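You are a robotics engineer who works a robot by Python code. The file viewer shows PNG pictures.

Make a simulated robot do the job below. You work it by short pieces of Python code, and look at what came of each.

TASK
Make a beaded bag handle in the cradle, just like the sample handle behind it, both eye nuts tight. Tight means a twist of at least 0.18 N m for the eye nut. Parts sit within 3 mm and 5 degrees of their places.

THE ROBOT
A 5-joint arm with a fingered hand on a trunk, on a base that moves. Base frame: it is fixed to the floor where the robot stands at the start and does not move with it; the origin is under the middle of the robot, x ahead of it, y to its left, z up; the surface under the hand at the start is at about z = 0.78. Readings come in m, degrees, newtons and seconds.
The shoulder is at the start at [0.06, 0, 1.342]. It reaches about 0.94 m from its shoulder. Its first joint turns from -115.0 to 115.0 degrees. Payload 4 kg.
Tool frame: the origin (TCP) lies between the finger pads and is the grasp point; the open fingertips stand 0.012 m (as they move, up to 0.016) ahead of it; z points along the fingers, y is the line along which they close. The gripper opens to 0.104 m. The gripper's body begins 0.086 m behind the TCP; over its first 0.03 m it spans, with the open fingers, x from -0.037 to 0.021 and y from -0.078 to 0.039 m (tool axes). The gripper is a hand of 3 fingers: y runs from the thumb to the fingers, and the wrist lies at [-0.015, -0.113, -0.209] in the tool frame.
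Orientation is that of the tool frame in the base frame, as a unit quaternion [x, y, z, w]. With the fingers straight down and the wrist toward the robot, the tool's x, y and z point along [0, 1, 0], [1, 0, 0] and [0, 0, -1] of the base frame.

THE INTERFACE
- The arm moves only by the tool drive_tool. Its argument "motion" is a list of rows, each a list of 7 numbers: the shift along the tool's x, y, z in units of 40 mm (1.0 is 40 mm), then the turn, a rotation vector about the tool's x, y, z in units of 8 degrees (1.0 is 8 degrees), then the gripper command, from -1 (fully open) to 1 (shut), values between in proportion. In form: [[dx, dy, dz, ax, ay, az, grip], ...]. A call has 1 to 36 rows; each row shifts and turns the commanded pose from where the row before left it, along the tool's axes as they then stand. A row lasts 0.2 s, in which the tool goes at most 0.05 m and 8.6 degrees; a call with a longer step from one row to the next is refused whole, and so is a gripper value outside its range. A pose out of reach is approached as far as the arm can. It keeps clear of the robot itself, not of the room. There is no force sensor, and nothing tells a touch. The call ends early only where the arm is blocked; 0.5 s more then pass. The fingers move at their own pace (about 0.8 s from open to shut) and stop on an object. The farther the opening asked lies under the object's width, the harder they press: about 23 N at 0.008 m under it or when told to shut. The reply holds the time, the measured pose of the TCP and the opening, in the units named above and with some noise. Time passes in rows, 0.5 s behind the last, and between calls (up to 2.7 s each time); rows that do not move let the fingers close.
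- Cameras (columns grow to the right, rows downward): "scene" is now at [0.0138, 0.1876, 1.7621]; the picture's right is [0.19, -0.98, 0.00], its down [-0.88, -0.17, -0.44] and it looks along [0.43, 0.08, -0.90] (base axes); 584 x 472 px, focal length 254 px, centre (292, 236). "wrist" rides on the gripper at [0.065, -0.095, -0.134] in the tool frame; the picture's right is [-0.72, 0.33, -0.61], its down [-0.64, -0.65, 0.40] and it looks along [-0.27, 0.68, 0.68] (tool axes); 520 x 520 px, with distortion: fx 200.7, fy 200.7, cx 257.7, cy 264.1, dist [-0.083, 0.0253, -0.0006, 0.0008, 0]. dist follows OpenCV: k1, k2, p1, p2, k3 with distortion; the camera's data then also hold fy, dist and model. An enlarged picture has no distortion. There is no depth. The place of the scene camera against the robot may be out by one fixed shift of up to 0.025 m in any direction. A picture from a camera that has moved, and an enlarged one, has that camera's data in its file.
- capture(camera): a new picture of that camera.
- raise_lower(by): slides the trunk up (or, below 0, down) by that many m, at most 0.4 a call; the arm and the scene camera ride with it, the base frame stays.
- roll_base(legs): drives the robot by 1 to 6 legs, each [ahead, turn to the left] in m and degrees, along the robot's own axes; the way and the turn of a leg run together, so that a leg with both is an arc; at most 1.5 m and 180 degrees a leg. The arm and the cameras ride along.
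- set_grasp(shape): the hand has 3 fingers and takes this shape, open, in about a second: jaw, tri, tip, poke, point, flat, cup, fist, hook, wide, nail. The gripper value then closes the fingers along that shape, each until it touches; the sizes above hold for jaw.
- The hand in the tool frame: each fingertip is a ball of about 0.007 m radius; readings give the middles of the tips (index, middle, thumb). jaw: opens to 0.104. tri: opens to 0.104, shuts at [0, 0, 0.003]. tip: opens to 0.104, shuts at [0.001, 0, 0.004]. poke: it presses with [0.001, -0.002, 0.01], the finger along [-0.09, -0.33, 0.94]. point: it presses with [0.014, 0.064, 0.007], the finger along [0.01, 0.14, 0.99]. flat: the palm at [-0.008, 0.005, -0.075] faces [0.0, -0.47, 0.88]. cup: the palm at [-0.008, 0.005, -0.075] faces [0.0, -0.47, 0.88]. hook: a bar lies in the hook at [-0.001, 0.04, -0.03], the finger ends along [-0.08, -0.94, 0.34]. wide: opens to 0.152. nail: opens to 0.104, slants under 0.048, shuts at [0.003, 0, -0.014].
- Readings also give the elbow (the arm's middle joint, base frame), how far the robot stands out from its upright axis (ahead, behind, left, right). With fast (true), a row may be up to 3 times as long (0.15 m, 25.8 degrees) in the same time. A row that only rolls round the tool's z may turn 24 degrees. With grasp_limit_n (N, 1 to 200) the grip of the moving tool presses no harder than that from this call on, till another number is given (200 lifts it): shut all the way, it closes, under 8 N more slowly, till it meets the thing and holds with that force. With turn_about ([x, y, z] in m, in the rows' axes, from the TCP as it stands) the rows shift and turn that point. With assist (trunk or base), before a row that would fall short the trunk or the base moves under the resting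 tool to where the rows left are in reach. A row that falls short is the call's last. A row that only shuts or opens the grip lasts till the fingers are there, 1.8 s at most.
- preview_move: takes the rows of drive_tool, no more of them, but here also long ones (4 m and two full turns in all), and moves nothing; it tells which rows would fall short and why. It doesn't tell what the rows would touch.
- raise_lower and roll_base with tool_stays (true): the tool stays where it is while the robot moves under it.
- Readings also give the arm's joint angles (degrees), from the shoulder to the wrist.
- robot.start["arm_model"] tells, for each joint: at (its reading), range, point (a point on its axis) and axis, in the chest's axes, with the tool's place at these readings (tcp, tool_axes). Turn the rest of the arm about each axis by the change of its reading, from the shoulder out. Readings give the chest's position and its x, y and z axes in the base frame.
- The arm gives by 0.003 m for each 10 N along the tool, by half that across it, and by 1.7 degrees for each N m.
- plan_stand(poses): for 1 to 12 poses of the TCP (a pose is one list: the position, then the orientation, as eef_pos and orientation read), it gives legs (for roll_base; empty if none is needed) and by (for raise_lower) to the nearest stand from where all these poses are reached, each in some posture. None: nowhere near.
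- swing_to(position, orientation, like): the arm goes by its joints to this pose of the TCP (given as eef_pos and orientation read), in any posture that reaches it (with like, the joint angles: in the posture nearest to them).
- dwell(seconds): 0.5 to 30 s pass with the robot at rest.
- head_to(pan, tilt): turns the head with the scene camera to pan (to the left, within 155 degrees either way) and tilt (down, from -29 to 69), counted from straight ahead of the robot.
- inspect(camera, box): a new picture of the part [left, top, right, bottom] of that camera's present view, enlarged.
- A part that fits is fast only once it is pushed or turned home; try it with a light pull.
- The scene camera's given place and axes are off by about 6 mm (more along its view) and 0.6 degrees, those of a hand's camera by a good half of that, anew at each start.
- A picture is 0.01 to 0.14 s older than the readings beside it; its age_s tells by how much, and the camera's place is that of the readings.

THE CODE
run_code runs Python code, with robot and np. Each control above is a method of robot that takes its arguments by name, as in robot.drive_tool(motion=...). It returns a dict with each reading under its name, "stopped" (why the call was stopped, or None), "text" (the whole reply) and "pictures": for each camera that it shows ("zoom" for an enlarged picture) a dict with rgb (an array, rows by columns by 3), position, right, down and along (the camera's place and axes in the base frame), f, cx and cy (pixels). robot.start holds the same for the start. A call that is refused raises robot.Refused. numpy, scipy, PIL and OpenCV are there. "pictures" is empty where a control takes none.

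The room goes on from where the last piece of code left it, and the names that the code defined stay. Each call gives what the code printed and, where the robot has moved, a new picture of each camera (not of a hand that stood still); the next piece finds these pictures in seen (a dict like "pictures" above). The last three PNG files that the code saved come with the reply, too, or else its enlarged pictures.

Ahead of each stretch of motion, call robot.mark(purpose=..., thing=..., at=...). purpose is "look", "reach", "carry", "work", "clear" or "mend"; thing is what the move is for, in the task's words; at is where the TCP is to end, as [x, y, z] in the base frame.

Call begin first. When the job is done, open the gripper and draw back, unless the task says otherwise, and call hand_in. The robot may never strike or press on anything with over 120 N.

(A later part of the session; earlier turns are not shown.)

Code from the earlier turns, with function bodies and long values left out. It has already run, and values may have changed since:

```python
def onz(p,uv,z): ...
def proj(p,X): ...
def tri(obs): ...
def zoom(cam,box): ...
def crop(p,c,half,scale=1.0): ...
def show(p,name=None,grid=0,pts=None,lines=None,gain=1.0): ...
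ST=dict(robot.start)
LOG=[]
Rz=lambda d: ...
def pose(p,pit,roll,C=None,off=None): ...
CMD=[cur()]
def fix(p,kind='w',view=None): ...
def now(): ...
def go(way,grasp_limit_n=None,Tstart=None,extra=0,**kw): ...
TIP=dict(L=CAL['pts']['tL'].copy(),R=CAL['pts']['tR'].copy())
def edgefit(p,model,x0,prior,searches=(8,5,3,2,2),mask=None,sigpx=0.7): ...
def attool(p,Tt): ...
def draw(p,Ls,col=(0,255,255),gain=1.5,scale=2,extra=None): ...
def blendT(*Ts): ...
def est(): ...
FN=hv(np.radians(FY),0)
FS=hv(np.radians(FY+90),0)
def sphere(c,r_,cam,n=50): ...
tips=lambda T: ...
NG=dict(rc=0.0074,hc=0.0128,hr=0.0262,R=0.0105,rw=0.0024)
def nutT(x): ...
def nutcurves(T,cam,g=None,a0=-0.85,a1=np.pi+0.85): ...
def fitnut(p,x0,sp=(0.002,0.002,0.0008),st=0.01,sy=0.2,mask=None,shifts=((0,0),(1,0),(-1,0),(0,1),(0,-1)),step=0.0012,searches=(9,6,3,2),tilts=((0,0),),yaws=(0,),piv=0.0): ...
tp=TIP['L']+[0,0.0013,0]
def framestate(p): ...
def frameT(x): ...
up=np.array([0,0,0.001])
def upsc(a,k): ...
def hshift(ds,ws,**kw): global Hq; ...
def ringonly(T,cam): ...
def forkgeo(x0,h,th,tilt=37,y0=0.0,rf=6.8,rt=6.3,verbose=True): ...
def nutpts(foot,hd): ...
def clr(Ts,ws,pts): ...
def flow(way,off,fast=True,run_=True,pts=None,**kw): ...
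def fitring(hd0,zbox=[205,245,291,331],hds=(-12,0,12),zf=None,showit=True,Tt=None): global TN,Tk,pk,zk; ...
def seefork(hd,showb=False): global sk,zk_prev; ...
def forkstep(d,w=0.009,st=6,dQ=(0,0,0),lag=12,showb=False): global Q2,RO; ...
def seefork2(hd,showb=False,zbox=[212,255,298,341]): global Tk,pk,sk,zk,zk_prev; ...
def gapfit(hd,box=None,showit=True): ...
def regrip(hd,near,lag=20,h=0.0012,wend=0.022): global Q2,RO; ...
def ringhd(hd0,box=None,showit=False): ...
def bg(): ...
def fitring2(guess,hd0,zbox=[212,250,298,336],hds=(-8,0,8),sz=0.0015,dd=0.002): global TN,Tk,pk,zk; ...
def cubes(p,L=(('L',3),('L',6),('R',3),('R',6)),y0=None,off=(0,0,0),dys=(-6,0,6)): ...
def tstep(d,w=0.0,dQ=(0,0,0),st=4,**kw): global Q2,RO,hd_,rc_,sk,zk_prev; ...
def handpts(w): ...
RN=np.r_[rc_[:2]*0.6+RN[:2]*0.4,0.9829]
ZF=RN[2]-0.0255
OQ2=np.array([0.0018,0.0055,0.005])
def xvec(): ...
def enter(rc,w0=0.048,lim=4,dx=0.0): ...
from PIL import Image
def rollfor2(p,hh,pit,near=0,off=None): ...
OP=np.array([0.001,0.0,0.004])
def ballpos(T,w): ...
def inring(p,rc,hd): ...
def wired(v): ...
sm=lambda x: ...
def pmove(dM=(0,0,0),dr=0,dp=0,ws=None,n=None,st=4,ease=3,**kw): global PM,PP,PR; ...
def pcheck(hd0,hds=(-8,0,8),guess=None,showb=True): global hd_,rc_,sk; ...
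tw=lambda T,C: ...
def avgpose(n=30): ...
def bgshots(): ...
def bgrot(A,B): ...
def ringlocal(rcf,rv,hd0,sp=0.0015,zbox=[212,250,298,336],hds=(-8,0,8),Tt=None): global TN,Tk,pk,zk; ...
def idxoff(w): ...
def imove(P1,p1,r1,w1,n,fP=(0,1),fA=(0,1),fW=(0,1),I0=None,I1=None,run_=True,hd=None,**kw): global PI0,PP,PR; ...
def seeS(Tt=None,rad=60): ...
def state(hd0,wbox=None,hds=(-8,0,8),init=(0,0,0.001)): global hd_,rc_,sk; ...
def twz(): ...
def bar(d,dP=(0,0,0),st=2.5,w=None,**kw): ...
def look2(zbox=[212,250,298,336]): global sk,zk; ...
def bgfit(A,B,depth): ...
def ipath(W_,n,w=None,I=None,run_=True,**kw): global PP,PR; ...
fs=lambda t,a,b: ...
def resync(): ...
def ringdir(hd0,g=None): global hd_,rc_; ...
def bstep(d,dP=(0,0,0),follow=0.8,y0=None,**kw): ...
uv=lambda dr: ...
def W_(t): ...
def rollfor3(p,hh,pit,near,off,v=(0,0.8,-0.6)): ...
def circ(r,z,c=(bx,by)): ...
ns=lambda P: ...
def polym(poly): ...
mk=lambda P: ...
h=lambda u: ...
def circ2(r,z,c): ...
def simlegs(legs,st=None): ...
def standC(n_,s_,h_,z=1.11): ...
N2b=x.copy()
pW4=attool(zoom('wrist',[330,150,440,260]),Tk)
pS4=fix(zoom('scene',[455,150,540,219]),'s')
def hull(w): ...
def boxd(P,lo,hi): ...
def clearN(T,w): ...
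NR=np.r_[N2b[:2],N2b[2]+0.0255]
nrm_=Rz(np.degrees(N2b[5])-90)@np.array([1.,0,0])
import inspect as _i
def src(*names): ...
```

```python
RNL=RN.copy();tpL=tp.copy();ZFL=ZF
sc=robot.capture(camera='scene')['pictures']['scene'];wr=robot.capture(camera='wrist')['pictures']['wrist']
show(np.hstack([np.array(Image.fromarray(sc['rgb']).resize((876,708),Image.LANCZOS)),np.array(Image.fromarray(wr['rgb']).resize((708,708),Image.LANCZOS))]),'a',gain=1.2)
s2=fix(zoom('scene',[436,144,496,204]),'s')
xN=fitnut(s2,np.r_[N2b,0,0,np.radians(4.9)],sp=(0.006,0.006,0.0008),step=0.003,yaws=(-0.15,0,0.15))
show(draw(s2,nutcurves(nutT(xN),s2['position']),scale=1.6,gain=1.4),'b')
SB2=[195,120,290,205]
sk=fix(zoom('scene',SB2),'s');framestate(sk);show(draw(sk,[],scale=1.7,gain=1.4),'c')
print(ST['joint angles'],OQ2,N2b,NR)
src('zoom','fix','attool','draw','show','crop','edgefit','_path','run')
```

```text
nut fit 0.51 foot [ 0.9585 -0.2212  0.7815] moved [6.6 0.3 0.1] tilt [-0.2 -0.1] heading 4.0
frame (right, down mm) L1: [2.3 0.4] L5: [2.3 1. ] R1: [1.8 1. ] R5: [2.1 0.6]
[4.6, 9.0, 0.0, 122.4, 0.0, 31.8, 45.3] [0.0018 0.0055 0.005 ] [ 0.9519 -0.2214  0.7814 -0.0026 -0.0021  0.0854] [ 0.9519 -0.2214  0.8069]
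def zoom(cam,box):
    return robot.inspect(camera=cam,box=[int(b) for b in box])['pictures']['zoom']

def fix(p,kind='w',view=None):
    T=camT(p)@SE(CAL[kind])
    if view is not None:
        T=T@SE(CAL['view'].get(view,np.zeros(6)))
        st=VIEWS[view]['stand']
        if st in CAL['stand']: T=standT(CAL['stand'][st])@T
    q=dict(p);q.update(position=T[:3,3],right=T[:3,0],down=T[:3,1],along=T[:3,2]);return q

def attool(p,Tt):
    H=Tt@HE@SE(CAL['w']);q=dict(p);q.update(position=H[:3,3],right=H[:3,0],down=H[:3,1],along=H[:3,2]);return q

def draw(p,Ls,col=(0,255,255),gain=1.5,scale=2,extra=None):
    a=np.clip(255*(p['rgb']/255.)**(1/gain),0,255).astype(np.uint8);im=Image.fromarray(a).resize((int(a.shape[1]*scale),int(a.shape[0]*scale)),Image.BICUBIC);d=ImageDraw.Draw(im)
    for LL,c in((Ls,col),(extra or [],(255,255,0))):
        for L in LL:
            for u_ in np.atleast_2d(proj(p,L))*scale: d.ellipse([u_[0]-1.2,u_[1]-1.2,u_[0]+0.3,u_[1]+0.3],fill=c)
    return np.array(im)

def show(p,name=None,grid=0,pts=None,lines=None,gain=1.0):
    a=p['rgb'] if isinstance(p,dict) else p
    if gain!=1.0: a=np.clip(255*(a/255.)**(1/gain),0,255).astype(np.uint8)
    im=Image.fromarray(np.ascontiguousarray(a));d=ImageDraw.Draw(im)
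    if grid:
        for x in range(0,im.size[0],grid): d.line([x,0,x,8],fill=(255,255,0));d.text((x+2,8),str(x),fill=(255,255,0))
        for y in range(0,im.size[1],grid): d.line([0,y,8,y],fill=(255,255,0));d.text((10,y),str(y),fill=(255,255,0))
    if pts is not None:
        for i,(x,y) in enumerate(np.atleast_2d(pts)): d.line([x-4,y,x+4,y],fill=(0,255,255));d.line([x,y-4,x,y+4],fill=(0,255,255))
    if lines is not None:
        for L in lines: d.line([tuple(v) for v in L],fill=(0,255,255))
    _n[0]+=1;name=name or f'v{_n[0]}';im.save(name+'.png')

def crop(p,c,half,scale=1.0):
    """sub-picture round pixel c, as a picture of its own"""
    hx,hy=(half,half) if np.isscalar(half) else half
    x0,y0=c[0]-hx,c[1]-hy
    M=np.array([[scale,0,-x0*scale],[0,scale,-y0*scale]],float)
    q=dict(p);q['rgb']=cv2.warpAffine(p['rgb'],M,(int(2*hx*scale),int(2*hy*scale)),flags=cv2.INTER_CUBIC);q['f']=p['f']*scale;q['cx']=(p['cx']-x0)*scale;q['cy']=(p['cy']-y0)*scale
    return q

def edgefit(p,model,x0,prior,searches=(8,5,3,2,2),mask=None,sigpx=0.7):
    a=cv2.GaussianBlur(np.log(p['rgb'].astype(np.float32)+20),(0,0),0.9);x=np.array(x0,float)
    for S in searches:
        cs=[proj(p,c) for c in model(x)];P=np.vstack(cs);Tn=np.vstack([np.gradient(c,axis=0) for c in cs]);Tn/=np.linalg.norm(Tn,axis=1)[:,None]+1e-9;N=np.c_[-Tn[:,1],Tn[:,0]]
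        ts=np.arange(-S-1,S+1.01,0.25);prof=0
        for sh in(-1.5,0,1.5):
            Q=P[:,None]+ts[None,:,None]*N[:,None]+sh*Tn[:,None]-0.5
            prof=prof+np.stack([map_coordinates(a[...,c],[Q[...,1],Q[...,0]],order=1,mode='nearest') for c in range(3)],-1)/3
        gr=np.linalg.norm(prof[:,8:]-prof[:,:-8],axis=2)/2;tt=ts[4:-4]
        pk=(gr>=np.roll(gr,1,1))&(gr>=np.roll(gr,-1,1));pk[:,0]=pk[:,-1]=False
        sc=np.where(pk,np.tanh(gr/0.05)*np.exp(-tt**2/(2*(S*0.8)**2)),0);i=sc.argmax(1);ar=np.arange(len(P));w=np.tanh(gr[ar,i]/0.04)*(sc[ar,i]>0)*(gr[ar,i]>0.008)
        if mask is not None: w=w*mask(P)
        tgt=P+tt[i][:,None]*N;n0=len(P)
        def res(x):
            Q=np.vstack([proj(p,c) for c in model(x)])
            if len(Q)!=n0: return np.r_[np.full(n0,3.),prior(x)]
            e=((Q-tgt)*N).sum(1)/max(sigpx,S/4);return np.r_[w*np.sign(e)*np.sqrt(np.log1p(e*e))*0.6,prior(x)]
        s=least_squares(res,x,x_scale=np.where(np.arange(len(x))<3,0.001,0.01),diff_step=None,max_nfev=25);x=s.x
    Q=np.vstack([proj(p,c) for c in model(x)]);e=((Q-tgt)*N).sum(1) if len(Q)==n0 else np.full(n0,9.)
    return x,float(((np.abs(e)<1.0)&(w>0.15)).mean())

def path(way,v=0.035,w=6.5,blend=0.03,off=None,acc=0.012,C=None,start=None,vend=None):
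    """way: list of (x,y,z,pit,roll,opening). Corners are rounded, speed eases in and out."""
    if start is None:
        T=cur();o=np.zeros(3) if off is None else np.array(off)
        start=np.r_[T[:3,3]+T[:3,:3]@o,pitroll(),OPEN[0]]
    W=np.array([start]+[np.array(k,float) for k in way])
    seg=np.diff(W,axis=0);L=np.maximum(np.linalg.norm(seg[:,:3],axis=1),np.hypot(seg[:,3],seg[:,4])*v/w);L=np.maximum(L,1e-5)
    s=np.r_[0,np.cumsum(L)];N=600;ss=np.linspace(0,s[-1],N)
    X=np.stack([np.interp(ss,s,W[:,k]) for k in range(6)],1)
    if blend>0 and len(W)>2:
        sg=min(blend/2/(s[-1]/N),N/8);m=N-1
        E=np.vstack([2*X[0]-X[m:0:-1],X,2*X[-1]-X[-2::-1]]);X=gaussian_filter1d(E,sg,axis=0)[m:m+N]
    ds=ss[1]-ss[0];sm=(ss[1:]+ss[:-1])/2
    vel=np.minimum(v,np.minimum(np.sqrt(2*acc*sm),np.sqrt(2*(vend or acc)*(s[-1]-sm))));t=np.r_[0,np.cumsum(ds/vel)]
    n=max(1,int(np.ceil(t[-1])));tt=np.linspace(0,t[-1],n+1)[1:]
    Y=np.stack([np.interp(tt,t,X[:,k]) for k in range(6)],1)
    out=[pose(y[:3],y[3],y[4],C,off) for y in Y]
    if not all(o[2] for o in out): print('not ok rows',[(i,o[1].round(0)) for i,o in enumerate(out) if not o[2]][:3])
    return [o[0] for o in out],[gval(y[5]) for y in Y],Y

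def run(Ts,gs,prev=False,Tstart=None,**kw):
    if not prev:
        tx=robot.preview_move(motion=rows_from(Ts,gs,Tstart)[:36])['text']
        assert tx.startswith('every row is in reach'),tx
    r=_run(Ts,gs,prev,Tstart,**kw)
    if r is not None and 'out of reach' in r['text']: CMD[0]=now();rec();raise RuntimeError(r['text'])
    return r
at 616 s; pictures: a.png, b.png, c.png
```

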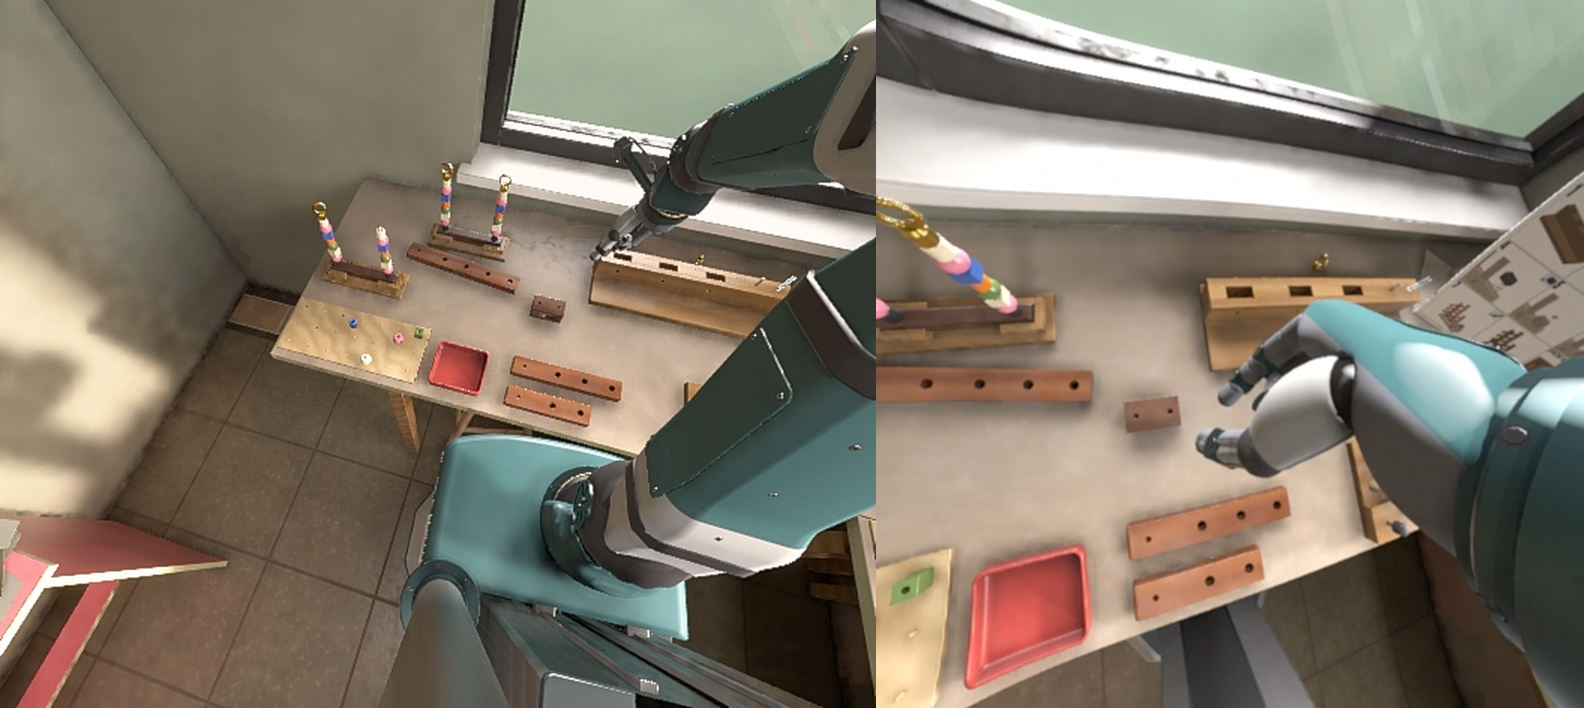

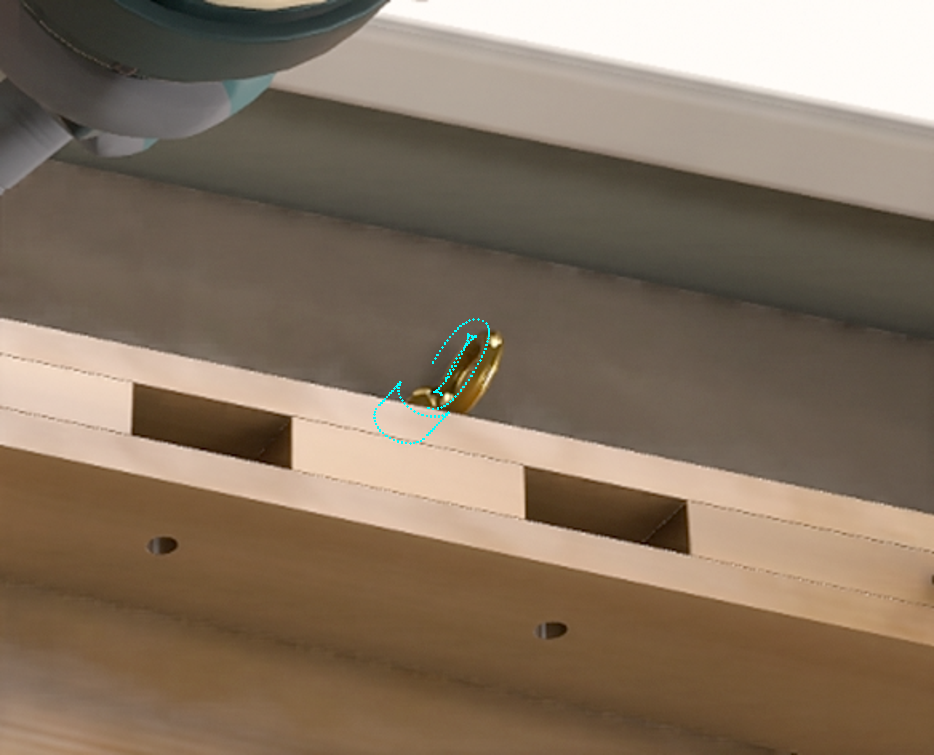

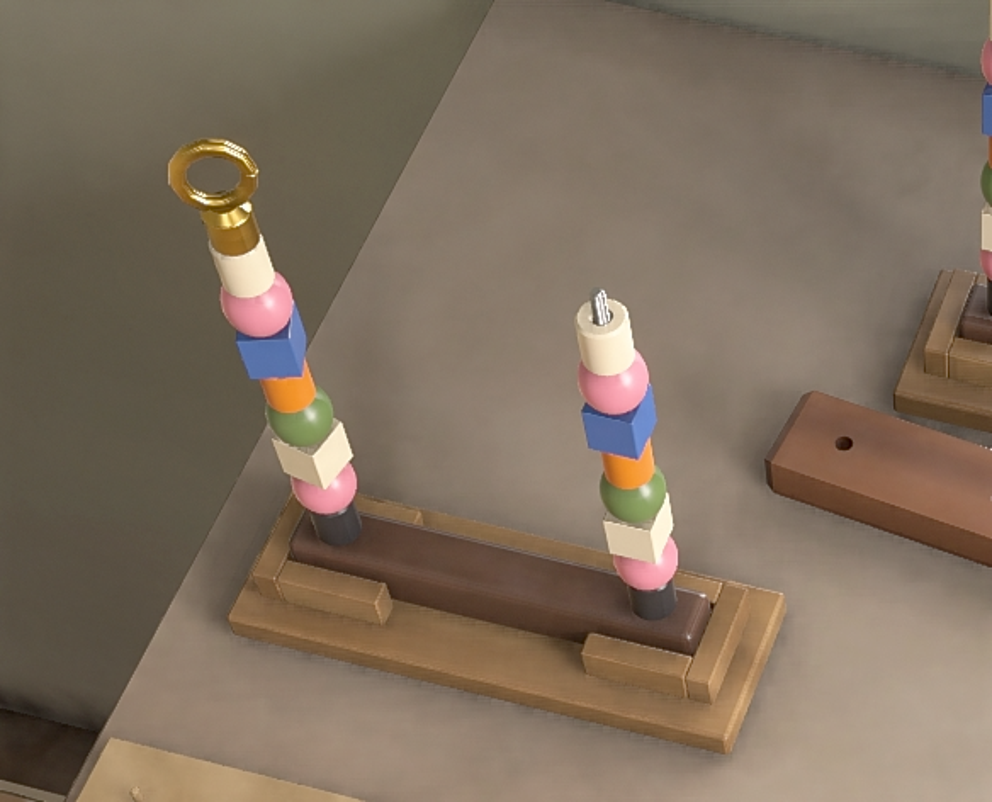

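```python
pw=fix(wr,'w');u=proj(pw,NR);print(u)
u0=np.array([(1322-876)*520/708,262*520/708]);print(u0)
z2=fix(zoom('wrist',[u0[0]-22,u0[1]-22,u0[0]+22,u0[1]+22]),'w')
xW=fitnut(z2,np.r_[N2b[:3],0,0,np.radians(4.9)],sp=(0.006,0.006,0.0008),step=0.003,yaws=(-0.15,0,0.15),searches=(20,12,6,3,2))
show(draw(z2,nutcurves(nutT(xW),z2['position']),scale=1.4,gain=1.4),'a')
print(z2['rgb'].shape)
# ring top in scene
xs=fitnut(s2,np.r_[N2b[:3]+[0.002,-0.003,0],0,0,np.radians(4.9)],sp=(0.006,0.006,0.0008),step=0.002,yaws=(-0.15,0,0.15),mask=lambda P:(P[:,1]<250+ (P[:,0]-260)*0.21)*1.0)
show(draw(crop(s2,proj(s2,NR),70),nutcurves(nutT(xs),s2['position']),scale=5,gain=1.4),'b');print(s2['rgb'].shape)
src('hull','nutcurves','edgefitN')
```

```text
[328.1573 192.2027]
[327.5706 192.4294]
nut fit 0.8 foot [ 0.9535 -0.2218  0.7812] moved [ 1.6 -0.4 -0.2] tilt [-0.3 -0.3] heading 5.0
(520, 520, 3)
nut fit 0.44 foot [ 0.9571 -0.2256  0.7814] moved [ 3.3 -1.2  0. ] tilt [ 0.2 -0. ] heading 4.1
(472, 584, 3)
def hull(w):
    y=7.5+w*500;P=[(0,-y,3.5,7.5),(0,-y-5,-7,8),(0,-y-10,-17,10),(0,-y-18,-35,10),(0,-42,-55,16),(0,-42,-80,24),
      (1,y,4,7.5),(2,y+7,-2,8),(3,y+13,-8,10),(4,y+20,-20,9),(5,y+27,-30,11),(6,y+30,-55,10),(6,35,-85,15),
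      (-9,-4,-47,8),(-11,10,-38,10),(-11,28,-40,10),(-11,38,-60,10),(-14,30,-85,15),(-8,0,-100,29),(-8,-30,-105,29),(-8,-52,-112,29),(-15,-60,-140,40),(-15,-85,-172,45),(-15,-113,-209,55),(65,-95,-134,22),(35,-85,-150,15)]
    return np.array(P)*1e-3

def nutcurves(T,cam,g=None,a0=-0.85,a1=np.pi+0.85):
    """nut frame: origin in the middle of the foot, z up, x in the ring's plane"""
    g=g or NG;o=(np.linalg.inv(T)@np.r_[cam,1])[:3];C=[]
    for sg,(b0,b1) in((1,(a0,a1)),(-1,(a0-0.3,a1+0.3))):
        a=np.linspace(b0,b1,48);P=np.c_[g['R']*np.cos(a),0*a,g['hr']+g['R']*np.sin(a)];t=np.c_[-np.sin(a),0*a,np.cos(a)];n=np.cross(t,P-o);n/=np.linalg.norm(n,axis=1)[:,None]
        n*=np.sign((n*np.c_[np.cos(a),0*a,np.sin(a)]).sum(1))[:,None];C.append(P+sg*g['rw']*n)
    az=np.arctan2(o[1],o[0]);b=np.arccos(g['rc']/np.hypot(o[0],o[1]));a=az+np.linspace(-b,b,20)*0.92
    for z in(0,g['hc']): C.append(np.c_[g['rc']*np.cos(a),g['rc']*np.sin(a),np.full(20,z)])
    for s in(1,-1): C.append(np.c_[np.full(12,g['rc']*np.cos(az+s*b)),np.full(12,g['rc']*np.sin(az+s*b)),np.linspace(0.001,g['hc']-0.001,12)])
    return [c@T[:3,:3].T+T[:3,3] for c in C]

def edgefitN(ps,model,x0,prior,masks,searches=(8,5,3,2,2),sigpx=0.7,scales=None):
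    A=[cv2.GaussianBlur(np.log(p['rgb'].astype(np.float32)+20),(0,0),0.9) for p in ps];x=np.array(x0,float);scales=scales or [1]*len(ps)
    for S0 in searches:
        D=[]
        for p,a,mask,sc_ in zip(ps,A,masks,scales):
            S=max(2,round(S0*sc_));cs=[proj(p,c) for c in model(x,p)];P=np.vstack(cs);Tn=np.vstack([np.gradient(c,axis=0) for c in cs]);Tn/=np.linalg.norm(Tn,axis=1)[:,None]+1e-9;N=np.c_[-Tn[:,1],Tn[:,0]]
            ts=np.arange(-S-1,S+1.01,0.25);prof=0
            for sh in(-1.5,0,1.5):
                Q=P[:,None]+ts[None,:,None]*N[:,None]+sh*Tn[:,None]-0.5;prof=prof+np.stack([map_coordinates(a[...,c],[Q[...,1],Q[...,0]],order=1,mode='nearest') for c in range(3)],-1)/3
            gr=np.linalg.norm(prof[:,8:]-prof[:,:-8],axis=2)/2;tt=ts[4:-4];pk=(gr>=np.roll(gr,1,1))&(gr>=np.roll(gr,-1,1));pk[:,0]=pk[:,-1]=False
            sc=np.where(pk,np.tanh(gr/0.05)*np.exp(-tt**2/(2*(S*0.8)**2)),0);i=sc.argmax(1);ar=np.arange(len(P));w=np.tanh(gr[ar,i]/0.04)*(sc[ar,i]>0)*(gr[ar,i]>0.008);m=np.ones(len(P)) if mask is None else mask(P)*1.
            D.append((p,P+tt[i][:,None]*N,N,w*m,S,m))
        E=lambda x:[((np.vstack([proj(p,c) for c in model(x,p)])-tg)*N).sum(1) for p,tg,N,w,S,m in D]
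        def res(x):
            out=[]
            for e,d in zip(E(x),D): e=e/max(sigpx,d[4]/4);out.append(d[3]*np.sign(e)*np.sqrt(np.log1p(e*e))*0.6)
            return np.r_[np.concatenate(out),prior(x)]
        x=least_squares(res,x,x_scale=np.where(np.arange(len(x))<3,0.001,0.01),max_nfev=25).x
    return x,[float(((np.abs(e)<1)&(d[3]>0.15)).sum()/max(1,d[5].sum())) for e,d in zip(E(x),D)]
at 616 s; pictures: a.png, b.png
```

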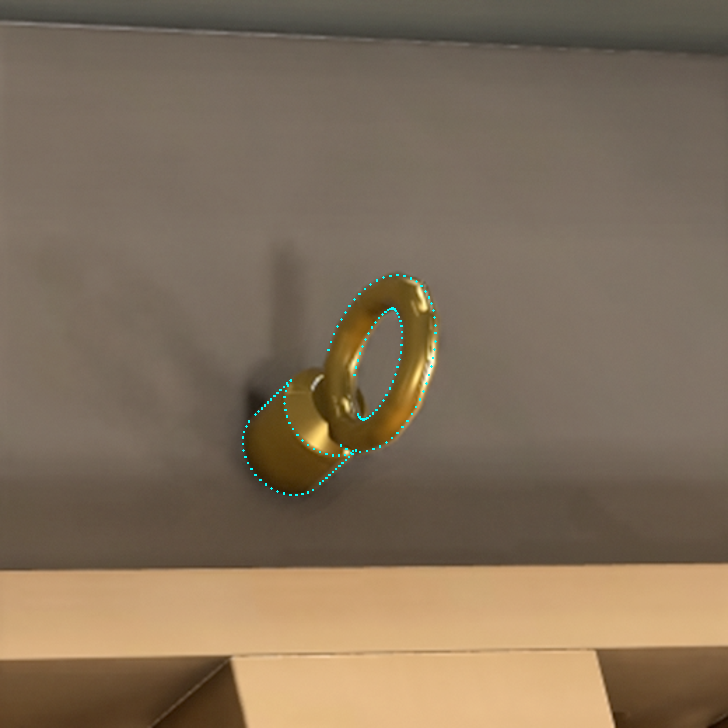

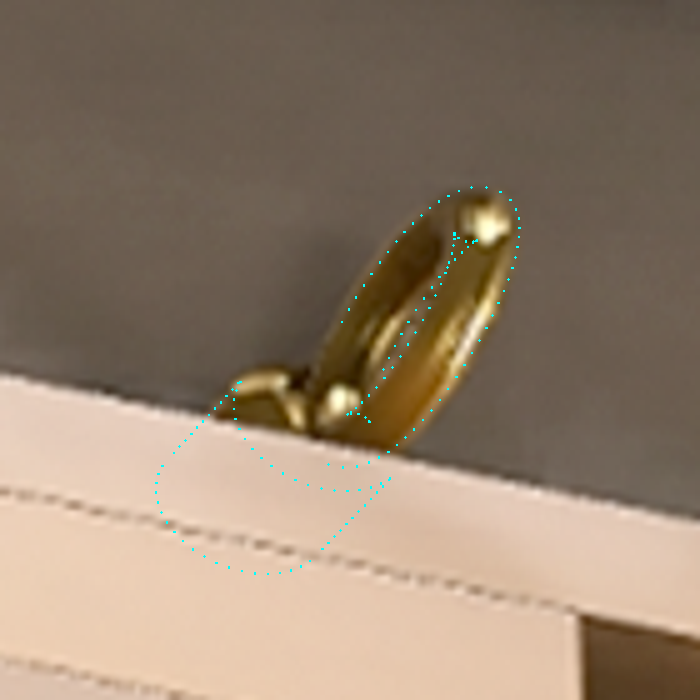

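```python
NR=xW[:3]+[0,0,0.0255];hN=5.0
def angs(T,hd):
    y=T[:3,1];nr=np.array([-np.sin(np.radians(hd)),np.cos(np.radians(hd)),0]);return np.degrees(np.arccos(abs(y@nr))).round(1),np.degrees(np.arcsin(y[2])).round(1),round((np.degrees(np.arctan2(y[1],y[0]))-hd)%180-90,1)
def clearL(T,w):
    H=hull(w);P=H[:,:3]@T[:3,:3].T+T[:3,3];dz=np.maximum(0,P[:,2]-0.996);dr=np.maximum(0,np.linalg.norm(P[:,:2]-RNL[:2],axis=1)-0.013);return round((np.hypot(dz,dr)-H[:,3]).min()*1e3)
for pit in(150,154,158,162):
    for ro in(55,60,65,70):
        T,q,ok=pose(NR+up*1,pit,ro,off=OP);T2,q2,ok2=pose(TIP['R']+up*17,pit,ro,off=OP)
        c=clearN(T,0.022);print(pit,ro,ok,ok2,angs(T,hN),c,'L',clearL(T2,0.022),'dAz',round(q[0]-q2[0],1))
T=pose(NR+up*1,158,60,off=OP)[0];print(T.round(3))
for dz in(0,10,20,30,45,60,80,100): print(dz,clearN(pose(NR+up*dz,158,60,off=OP)[0],0.022))
```

```text
150 55 True True (np.float64(36.0), np.float64(-17.0), np.float64(32.2)) {'rail': 14.0, 'plate': 22.0, 'pin1': 27.0, 'pin2': 62.0, 'sill': 26.0, 'table': 13.0, 'card': 106.0} L 107 dAz 65.6
150 60 True True (np.float64(33.6), np.float64(-18.8), np.float64(28.4)) {'rail': 11.0, 'plate': 24.0, 'pin1': 23.0, 'pin2': 59.0, 'sill': 30.0, 'table': 12.0, 'card': 105.0} L 105 dAz 65.6
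150 65 True True (np.float64(31.7), np.float64(-20.6), np.float64(24.6)) {'rail': 5.0, 'plate': 22.0, 'pin1': 20.0, 'pin2': 56.0, 'sill': 35.0, 'table': 12.0, 'card': 103.0} L 104 dAz 65.6
150 70 True True (np.float64(30.4), np.float64(-22.6), np.float64(20.9)) {'rail': -1.0, 'plate': 18.0, 'pin1': 18.0, 'pin2': 55.0, 'sill': 40.0, 'table': 11.0, 'card': 103.0} L 103 dAz 65.6
154 55 True True (np.float64(36.5), np.float64(-19.9), np.float64(31.3)) {'rail': 18.0, 'plate': 23.0, 'pin1': 28.0, 'pin2': 63.0, 'sill': 26.0, 'table': 12.0, 'card': 104.0} L 106 dAz 65.6
154 60 True True (np.float64(34.2), np.float64(-21.5), np.float64(27.3)) {'rail': 14.0, 'plate': 24.0, 'pin1': 24.0, 'pin2': 59.0, 'sill': 30.0, 'table': 11.0, 'card': 103.0} L 105 dAz 65.6
154 65 True True (np.float64(32.4), np.float64(-23.1), np.float64(23.4)) {'rail': 8.0, 'plate': 22.0, 'pin1': 21.0, 'pin2': 57.0, 'sill': 35.0, 'table': 11.0, 'card': 102.0} L 104 dAz 65.6
154 70 True True (np.float64(31.2), np.float64(-24.9), np.float64(19.5)) {'rail': 2.0, 'plate': 19.0, 'pin1': 19.0, 'pin2': 55.0, 'sill': 40.0, 'table': 10.0, 'card': 101.0} L 103 dAz 65.6
158 55 True True (np.float64(37.1), np.float64(-22.7), np.float64(30.2)) {'rail': 22.0, 'plate': 24.0, 'pin1': 31.0, 'pin2': 63.0, 'sill': 24.0, 'table': 11.0, 'card': 103.0} L 106 dAz 65.6
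158 60 True True (np.float64(34.9), np.float64(-24.1), np.float64(26.0)) {'rail': 17.0, 'plate': 25.0, 'pin1': 27.0, 'pin2': 60.0, 'sill': 30.0, 'table': 11.0, 'card': 101.0} L 105 dAz 65.6
158 65 True True (np.float64(33.2), np.float64(-25.6), np.float64(21.9)) {'rail': 10.0, 'plate': 23.0, 'pin1': 23.0, 'pin2': 57.0, 'sill': 35.0, 'table': 10.0, 'card': 100.0} L 104 dAz 65.6
158 70 True True (np.float64(32.1), np.float64(-27.1), np.float64(17.8)) {'rail': 4.0, 'plate': 20.0, 'pin1': 20.0, 'pin2': 55.0, 'sill': 40.0, 'table': 10.0, 'card': 99.0} L 102 dAz 65.6
162 55 True True (np.float64(37.8), np.float64(-25.5), np.float64(28.9)) {'rail': 26.0, 'plate': 25.0, 'pin1': 34.0, 'pin2': 64.0, 'sill': 22.0, 'table': 10.0, 'card': 101.0} L 106 dAz 65.6
162 60 True True (np.float64(35.7), np.float64(-26.7), np.float64(24.6)) {'rail': 20.0, 'plate': 26.0, 'pin1': 29.0, 'pin2': 61.0, 'sill': 28.0, 'table': 10.0, 'card': 99.0} L 104 dAz 65.6
162 65 True True (np.float64(34.0), np.float64(-27.9), np.float64(20.3)) {'rail': 13.0, 'plate': 23.0, 'pin1': 25.0, 'pin2': 58.0, 'sill': 35.0, 'table': 10.0, 'card': 98.0} L 103 dAz 65.6
162 70 True True (np.float64(33.0), np.float64(-29.2), np.float64(16.0)) {'rail': 7.0, 'plate': 20.0, 'pin1': 22.0, 'pin2': 55.0, 'sill': 41.0, 'table': 9.0, 'card': 98.0} L 102 dAz 65.6
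[[ 0.876  0.471  0.108  0.952]
 [ 0.358 -0.782  0.511 -0.224]
 [ 0.324 -0.409 -0.853  0.811]
 [ 0.     0.     0.     1.   ]]
0 {'rail': 16.0, 'plate': 25.0, 'pin1': 26.0, 'pin2': 60.0, 'sill': 30.0, 'table': 10.0, 'card': 101.0}
10 {'rail': 23.0, 'plate': 30.0, 'pin1': 29.0, 'pin2': 60.0, 'sill': 27.0, 'table': 20.0, 'card': 101.0}
20 {'rail': 24.0, 'plate': 37.0, 'pin1': 33.0, 'pin2': 60.0, 'sill': 25.0, 'table': 30.0, 'card': 101.0}
30 {'rail': 28.0, 'plate': 42.0, 'pin1': 35.0, 'pin2': 60.0, 'sill': 25.0, 'table': 40.0, 'card': 101.0}
45 {'rail': 36.0, 'plate': 52.0, 'pin1': 42.0, 'pin2': 60.0, 'sill': 25.0, 'table': 55.0, 'card': 101.0}
60 {'rail': 46.0, 'plate': 64.0, 'pin1': 51.0, 'pin2': 63.0, 'sill': 25.0, 'table': 70.0, 'card': 101.0}
80 {'rail': 58.0, 'plate': 81.0, 'pin1': 63.0, 'pin2': 70.0, 'sill': 27.0, 'table': 90.0, 'card': 101.0}
100 {'rail': 70.0, 'plate': 99.0, 'pin1': 75.0, 'pin2': 81.0, 'sill': 34.0, 'table': 110.0, 'card': 101.0}
at 616 s; pictures: none, as the robot has not moved
```

```python
robot.mark(purpose='reach',thing='second eye nut',at=[float(v) for v in NR])
way=[(*(NR+up*120-FN*0.015),158,60,0.024),(*(NR+up*34),158,60,0.024)]
r=go(way,off=OP,v=0.04,acc=0.012,vend=0.006,blend=0.06,Tstart=CMD[0]);PP,PR=158,60
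Tk=blendT(now(),est());pw=attool(robot.capture(camera='wrist')['pictures']['wrist'],Tk);u=proj(pw,NR-up*6);print(u)
z2=attool(zoom('wrist',[u[0]-43,u[1]-43,u[0]+43,u[1]+43]),Tk)
xW2=fitnut(z2,xW,sp=(0.004,0.004,0.001),step=0.002,yaws=(-0.1,0,0.1),searches=(16,10,6,3,2))
show(draw(z2,nutcurves(nutT(xW2),z2['position']),extra=[sphere(t_,0.007,z2['position']) for t_ in tips(Tk)],scale=1.6,gain=1.4),'a')
```

```text
t 619.6 pos [ 0.9502 -0.224   0.8433] err mm [-2.   0.2 -0.5] deg [0.03 0.14 0.14] open 0.0238
   cam-cmd mm [-0.4  0.3  0.8] deg [-0.03  0.05  0.03] 17 rows
[245.6588 308.4625]
nut fit 0.67 foot [ 0.955  -0.2232  0.7816] moved [ 1.5 -1.5  0.4] tilt [-0.7 -0.6] heading 9.2
at 620 s; pictures: scene, wrist, a.png
```

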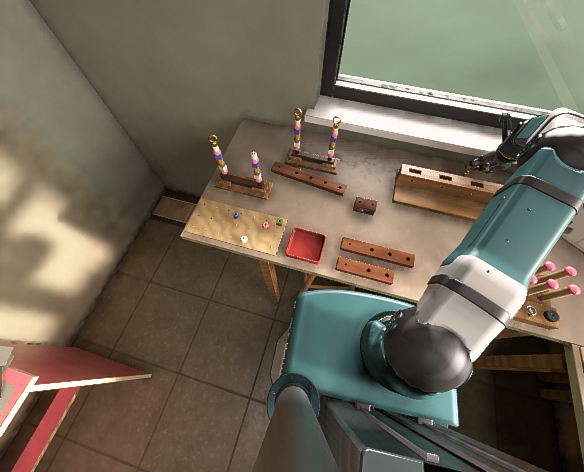

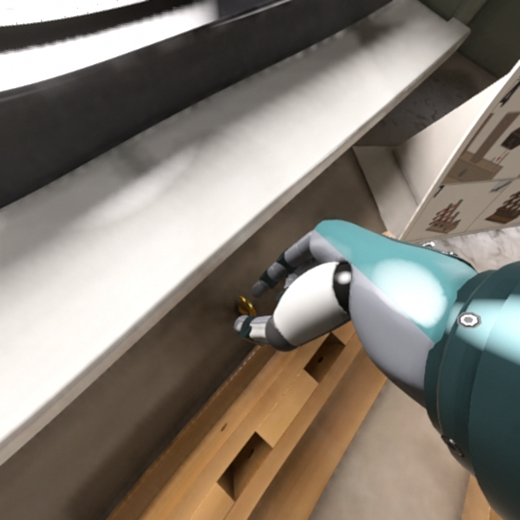

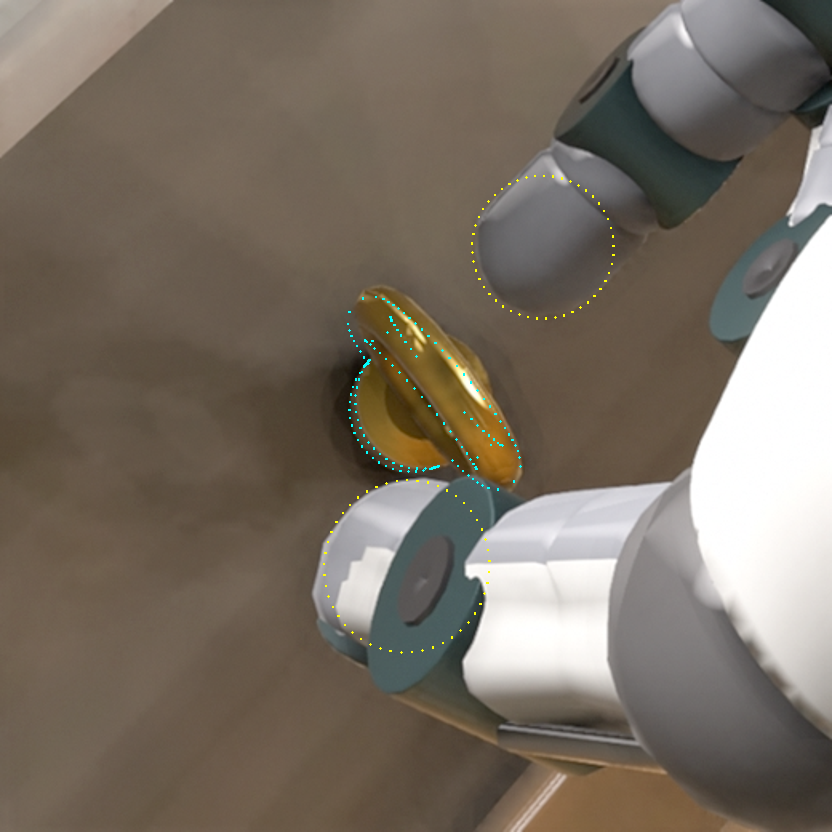

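```python
def ringouter(T,cam):
    g=NG;o=(np.linalg.inv(T)@np.r_[cam,1])[:3];C=[]
    a=np.linspace(-0.05,np.pi+0.05,50);P=np.c_[g['R']*np.cos(a),0*a,g['hr']+g['R']*np.sin(a)];t=np.c_[-np.sin(a),0*a,np.cos(a)];n=np.cross(t,P-o);n/=np.linalg.norm(n,axis=1)[:,None]
    n*=np.sign(n[:,1:2]+1e-12);C=[P+g['rw']*n,P-g['rw']*n]
    for sg in(1,-1):
        b=np.linspace(-1.3,1.3,12);C.append(np.c_[sg*(g['R']+g['rw']*np.cos(b)),g['rw']*np.sin(b),np.full(12,g['hr'])])
    b=np.linspace(0,2*np.pi,40);C.append(np.c_[g['rc']*np.cos(b),g['rc']*np.sin(b),np.full(40,g['hc'])])
    return [c@T[:3,:3].T+T[:3,3] for c in C]
best=None
for dx in(-1,0,1):
  for dy in(-1,0,1):
    x0=np.r_[xW2[:2]+np.array([dx,dy])*0.0008,0.7814,0,0,np.radians(5)]
    x,q_=edgefit(z2,lambda x:ringouter(nutT(x),z2['position']),x0,lambda x:np.r_[(x[:2]-x0[:2])/0.004,(x[2]-0.7814)/0.0005,x[3:5]/0.002,(x[5]-x0[5])/0.2],searches=(10,6,4,2),sigpx=1.2)
    if best is None or q_>best[1]: best=(x,q_)
x,q_=best;print(x[:3].round(4),np.degrees(x[3:]).round(1),q_);xN=x
show(draw(z2,ringouter(nutT(x),z2['position']),extra=[sphere(t_,0.007,z2['position']) for t_ in tips(Tk)],scale=1.6,gain=1.4),'a')
print(ST['fingertips'],(Tk[:3,3]-CMD[0][:3,3])*1e3)
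# earlier logs of the tip shape when nearly shut
for L_ in LOG:
    if 'opening' in L_ and L_['opening']<0.008 and 'fingertips' in L_ and 380<L_['t']<430: print(L_['t'],L_['opening'],(np.array(L_['fingertips'])[[0,2]]*1e3).round(1).tolist())
```

```text
[ 0.9553 -0.2237  0.7813] [0.  0.  7.1] 0.7073170731707317
[[-0.0003, 0.018, 0.0038], [-0.0089, -0.0041, -0.0468], [0.0001, -0.0192, 0.0024]] [-0.2576  0.266   0.6574]
392.0 0.0032 [[4.4, 1.5, 1.8], [-1.1, -14.8, 2.8]]
394.2 0.0008 [[5.7, 0.2, 2.2], [-1.8, -4.7, -0.3]]
420.8 0.0021 [[6.6, 3.1, 4.1], [1.1, -12.7, 2.6]]
423.3 0.006 [[6.2, 5.8, 3.5], [-0.2, -12.9, 3.2]]
425.3 0.0018 [[5.4, 3.7, 3.3], [5.5, -0.7, -1.0]]
428.2 0.0 [[6.2, 2.5, 3.5], [3.3, -1.8, 0.3]]
at 620 s; pictures: a.png
```

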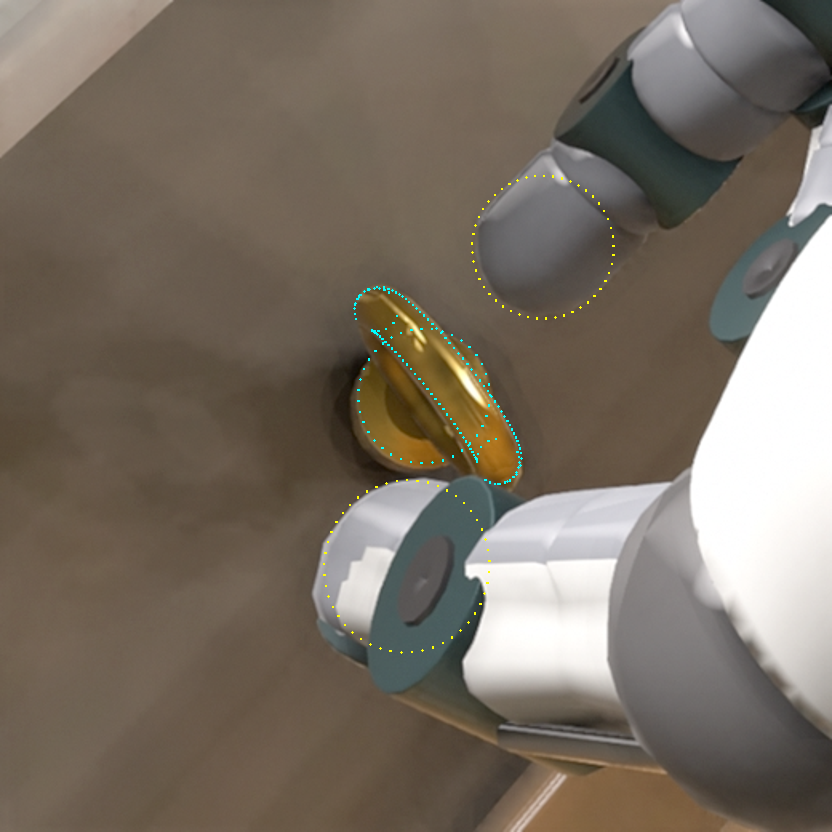

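```python
for L_ in LOG:
    if 'opening' in L_ and 'fingertips' in L_ and 318<L_['t']<392: print(L_['t'],L_['opening'],np.round(L_['eef_pos'],3).tolist(),(np.array(L_['fingertips'])*1e3).round(1).tolist(),L_['joint angles'][-1])
print(ST['text'])
```

```text
323.3 0.0 [0.514, 0.513, 1.025] [[1.8, 5.3, 4.3], [-8.6, -3.3, -52.8], [0.6, -4.9, 2.7]] -87.5
324.6 0.0 [0.514, 0.513, 1.025] [[0.6, 5.9, 4.2], [-10.0, -3.7, -49.7], [-0.4, -5.5, 3.2]] -87.5
328.5 0.0 [0.517, 0.511, 1.013] [[2.4, 6.2, 5.5], [-8.8, -4.3, -51.3], [-0.4, -5.5, 3.2]] 0.0
330.2 0.0 [0.515, 0.51, 0.997] [[2.4, 6.2, 5.5], [-8.8, -4.3, -51.3], [-0.4, -5.5, 3.2]] -3.6
331.3 0.0 [0.515, 0.511, 0.996] [[2.4, 6.2, 5.5], [-8.8, -4.3, -51.3], [-0.4, -5.5, 3.2]] -3.6
332.5 0.0 [0.514, 0.51, 0.991] [[2.4, 6.2, 5.5], [-8.8, -4.3, -51.3], [-0.4, -5.5, 3.2]] -3.5
334.9 0.0211 [0.514, 0.511, 0.992] [[0.2, 19.2, 3.6], [-9.9, -3.8, -47.3], [0.0, -18.7, 3.2]] -3.5
336.8 0.0399 [0.517, 0.511, 1.031] [[0.1, 26.5, 3.5], [-9.9, -3.8, -47.3], [0.1, -28.0, 3.0]] -6.2
337.7 0.0939 [0.517, 0.511, 1.031] [[6.2, 53.9, 4.0], [-11.4, 52.5, 5.8], [0.3, -59.1, 1.9]] -6.2
340.4 0.0311 [0.517, 0.512, 0.993] [[6.3, 21.0, 2.6], [-11.2, 21.4, 4.0], [-0.3, -22.0, 3.2]] -10.0
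341.9 0.0112 [0.517, 0.512, 0.993] [[6.2, 8.8, 3.1], [-10.8, 11.7, 3.2], [-0.6, -10.9, 1.0]] -10.0
347.8 0.0099 [0.514, 0.509, 0.994] [[6.2, 8.8, 3.1], [-11.0, 11.3, 3.7], [-0.2, -14.4, 3.0]] 171.2
349.2 0.0344 [0.515, 0.509, 0.994] [[5.9, 24.3, 4.3], [-10.9, 25.5, 3.7], [-0.5, -25.6, 2.6]] 171.1
353.0 0.0347 [0.516, 0.514, 0.994] [[5.9, 24.3, 4.3], [-10.9, 25.5, 3.7], [-0.5, -25.6, 2.6]] -35.5
354.3 0.0119 [0.516, 0.514, 0.994] [[5.6, 10.0, 3.0], [-10.5, 11.6, 2.9], [0.5, -10.1, 2.2]] -35.3
360.8 0.0067 [0.514, 0.51, 0.995] [[6.5, 10.9, 4.0], [-11.3, 12.2, 4.3], [-2.1, -14.6, 4.5]] 171.1
362.2 0.0415 [0.515, 0.508, 0.993] [[6.5, 28.8, 3.3], [-11.4, 28.4, 3.4], [-0.2, -30.5, 3.3]] 171.1
366.6 0.0415 [0.516, 0.512, 0.994] [[6.5, 28.8, 3.3], [-11.4, 28.4, 3.4], [-0.2, -30.5, 3.3]] -75.7
368.1 0.02 [0.51, 0.511, 0.988] [[5.8, 15.1, 3.6], [-10.6, 16.7, 3.9], [0.7, -16.4, 3.3]] -73.0
369.0 0.0102 [0.51, 0.512, 0.988] [[5.3, 13.0, 3.9], [-12.6, 11.9, 2.8], [-0.4, -10.6, 3.2]] -73.0
371.2 0.0085 [0.512, 0.514, 0.989] [[4.8, 12.9, 4.1], [-10.3, 9.8, 2.0], [0.0, -10.6, 2.2]] -43.2
373.7 0.0086 [0.516, 0.515, 0.989] [[4.8, 12.9, 4.1], [-10.3, 9.8, 2.0], [0.0, -10.6, 2.2]] 1.9
375.9 0.0086 [0.518, 0.515, 0.988] [[4.8, 12.9, 4.1], [-10.3, 9.8, 2.0], [0.0, -10.6, 2.2]] 46.6
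378.1 0.0083 [0.519, 0.51, 0.988] [[4.8, 12.9, 4.1], [-10.4, 9.1, 1.8], [-0.4, -10.1, 3.3]] 91.9
380.1 0.0083 [0.518, 0.506, 0.989] [[5.5, 12.2, 4.0], [-9.2, 9.0, 1.6], [-0.4, -10.1, 3.3]] 132.0
382.3 0.0083 [0.514, 0.505, 0.988] [[5.5, 12.2, 4.0], [-9.2, 9.0, 1.6], [0.1, -10.2, 2.0]] 171.5
383.9 0.0414 [0.515, 0.504, 0.988] [[6.0, 28.3, 4.0], [-11.8, 28.3, 4.3], [-0.1, -29.3, 2.6]] 171.4
387.3 0.0382 [0.516, 0.518, 0.988] [[6.4, 25.3, 3.7], [-11.7, 24.6, 3.9], [0.1, -26.6, 2.4]] -7.3
388.6 0.0222 [0.517, 0.515, 0.99] [[5.3, 16.0, 4.8], [-11.3, 18.4, 4.2], [0.0, -17.1, 1.9]] -1.4
389.3 0.0108 [0.517, 0.515, 0.99] [[6.2, 9.9, 3.8], [-11.3, 9.9, 4.3], [0.0, -18.0, 2.7]] -1.5
t: 619.6
eef_pos: [0.9502, -0.224, 0.8433]
orientation: [0.937, 0.222, 0.114, -0.246]
opening: 0.0238
shape: tip
fingertips: [[-0.0003, 0.018, 0.0038], [-0.0089, -0.0041, -0.0468], [0.0001, -0.0192, 0.0024]]
joint angles: [27.8, 63.7, 0.0, 60.8, 0.0, 33.6, 59.9]
elbow: [0.5529, -0.1938, 1.2342]
joints allow a turn about the tool's z of: [0.0, 0.0]
trunk travel left (down, up): [-0.63, 0.36]
robot x, y, heading: [0.1804, -0.1603, 18.1]
stands out: [0.73, 0.286, 0.326, 0.38]
chest position: [0.1797, -0.1592, 1.1173]
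chest axes: [[0.9505, 0.3108, -0.0001], [-0.3108, 0.9505, 0.0], [0.0001, 0.0, 1.0]]
head pan, tilt: [11.1, 64.2]
at 620 s; pictures: none, as the robot has not moved
```

```python
for L_ in LOG:
    if 'opening' in L_ and 'fingertips' in L_ and 290<L_['t']<324: print(L_['t'],L_['opening'],np.round(L_['eef_pos'],3).tolist(),(np.array(L_['fingertips'])*1e3).round(1).tolist(),L_['joint angles'])
for k in('NT','TNUT','NH','NinT','GN'):
    if k in globals(): print(k,globals()[k])
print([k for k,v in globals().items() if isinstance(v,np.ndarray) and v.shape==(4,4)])
```

```text
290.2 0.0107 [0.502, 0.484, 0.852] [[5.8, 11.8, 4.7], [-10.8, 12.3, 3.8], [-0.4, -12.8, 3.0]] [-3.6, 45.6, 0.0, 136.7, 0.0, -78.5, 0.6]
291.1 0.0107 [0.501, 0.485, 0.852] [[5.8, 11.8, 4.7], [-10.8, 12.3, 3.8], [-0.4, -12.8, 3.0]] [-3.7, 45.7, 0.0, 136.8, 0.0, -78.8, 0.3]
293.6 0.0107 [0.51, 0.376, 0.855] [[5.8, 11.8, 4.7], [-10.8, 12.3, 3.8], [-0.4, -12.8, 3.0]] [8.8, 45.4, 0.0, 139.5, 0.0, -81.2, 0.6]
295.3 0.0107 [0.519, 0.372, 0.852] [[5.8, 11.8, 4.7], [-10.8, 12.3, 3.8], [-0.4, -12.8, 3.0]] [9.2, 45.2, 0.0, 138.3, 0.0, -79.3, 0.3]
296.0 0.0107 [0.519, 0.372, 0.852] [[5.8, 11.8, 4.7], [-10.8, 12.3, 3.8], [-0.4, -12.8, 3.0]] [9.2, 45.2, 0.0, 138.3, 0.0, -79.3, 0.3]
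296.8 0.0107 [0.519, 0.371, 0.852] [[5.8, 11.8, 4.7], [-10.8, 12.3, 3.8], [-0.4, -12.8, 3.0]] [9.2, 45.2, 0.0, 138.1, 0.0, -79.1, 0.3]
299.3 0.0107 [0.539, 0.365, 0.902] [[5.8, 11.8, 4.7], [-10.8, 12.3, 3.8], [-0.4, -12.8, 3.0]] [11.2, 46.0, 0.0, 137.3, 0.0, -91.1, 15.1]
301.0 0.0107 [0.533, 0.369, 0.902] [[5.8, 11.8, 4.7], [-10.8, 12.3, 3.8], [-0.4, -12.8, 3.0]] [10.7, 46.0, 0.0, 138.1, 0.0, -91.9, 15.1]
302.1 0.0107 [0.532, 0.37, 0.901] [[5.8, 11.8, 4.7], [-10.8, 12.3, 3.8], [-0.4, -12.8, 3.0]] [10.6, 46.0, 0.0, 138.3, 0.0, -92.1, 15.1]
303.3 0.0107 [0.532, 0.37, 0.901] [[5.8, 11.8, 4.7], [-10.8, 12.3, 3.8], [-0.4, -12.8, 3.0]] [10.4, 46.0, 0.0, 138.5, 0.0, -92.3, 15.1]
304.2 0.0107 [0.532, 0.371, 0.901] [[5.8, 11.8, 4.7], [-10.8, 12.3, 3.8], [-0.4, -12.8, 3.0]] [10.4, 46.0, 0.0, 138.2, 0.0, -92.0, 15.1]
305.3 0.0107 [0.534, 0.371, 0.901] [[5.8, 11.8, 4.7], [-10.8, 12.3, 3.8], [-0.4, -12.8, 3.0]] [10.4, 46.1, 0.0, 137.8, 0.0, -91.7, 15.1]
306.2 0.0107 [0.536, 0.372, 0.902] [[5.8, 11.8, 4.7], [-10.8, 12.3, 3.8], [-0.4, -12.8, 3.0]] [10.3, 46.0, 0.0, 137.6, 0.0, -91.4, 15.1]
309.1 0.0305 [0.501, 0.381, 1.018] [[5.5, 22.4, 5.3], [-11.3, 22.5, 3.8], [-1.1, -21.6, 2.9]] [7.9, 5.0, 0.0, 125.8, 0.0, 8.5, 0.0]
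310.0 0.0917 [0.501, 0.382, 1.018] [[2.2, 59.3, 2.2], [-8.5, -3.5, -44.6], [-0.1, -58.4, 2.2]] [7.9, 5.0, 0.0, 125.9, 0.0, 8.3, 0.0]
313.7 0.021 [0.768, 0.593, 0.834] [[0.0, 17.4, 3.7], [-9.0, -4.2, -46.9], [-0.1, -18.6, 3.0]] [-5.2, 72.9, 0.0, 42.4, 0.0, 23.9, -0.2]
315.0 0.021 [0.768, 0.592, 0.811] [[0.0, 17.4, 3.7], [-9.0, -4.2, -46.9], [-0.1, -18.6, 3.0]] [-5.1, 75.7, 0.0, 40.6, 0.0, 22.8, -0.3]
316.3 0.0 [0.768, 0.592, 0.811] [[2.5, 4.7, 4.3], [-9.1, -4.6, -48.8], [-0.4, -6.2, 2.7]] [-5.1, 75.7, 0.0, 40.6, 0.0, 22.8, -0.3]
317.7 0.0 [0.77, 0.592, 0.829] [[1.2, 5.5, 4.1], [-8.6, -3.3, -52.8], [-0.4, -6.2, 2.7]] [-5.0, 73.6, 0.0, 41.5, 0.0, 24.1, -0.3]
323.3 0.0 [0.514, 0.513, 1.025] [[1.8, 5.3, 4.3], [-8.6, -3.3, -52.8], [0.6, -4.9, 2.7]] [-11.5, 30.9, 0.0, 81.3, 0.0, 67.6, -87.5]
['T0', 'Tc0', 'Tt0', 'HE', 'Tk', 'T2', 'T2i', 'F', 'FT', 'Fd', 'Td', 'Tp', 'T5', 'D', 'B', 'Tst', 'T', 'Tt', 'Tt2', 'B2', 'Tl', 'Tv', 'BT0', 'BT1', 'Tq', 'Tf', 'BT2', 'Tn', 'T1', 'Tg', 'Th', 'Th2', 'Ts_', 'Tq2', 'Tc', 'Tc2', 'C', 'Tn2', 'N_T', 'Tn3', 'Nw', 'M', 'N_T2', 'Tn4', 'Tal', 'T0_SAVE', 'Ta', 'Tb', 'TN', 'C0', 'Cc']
at 620 s; pictures: none, as the robot has not moved
```

```python
NR=np.array([0.9552,-0.2236,0.8069]);OPk=np.array([0.0005,-0.0004,0.0035])
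r=go([(*(NR+up*0.5+[0.0002,-0.0002,0]),158,60,0.022)],off=OPk,v=0.012,acc=0.004,vend=0.002,Tstart=CMD[0])
Tk=blendT(now(),est());zk=zoom('wrist',[212,250,298,336]);pk=attool(zk,Tk)
best=None
for dx in(-1,0,1):
  for dy in(-1,0,1):
    x0=np.r_[NR[:2]+np.array([dx,dy])*0.0008,0.7814,0,0,np.radians(6)]
    x,q_=edgefit(pk,lambda x:ringouter(nutT(x),pk['position']),x0,lambda x:np.r_[(x[:2]-x0[:2])/0.004,(x[2]-0.7814)/0.0008,x[3:5]/0.002,(x[5]-x0[5])/0.2],searches=(10,6,4,2),sigpx=1.2)
    if best is None or q_>best[1]: best=(x,q_)
x,q_=best;print(x[:3].round(4),np.degrees(x[3:]).round(1),q_);TN=nutT(x)
for t_ in tips(Tk): print('  tip (along, across, up)',(((np.linalg.inv(TN)@np.r_[t_,1])[:3]-[0,0,0.0255])*1e3).round(1))
show(draw(pk,ringouter(TN,pk['position']),extra=[sphere(t_,0.007,pk['position']) for t_ in tips(Tk)],scale=1.6,gain=1.4),'a')
s2=fix(zoom('scene',[436,144,496,204]),'s');show(draw(s2,[],scale=1.5,gain=1.5),'b')
```

```text
t 621.5 pos [ 0.9532 -0.2249  0.8102] err mm [-1.6  1.2  0.1] deg [-0.02  0.06  0.  ] open 0.0242
   cam-cmd mm [-0.9 -0.6 -0.6] deg [-0.13  0.02  0.13] 8 rows
[ 0.9549 -0.2237  0.7816] [-0.  0.  5.] 0.725609756097561
  tip (along, across, up) [  6.5 -15.5  -8. ]
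  tip (along, across, up) [-17.7 -25.   41.4]
  tip (along, across, up) [-8.2 14.4  8.5]
at 622 s; pictures: scene, wrist, a.png, b.png
```

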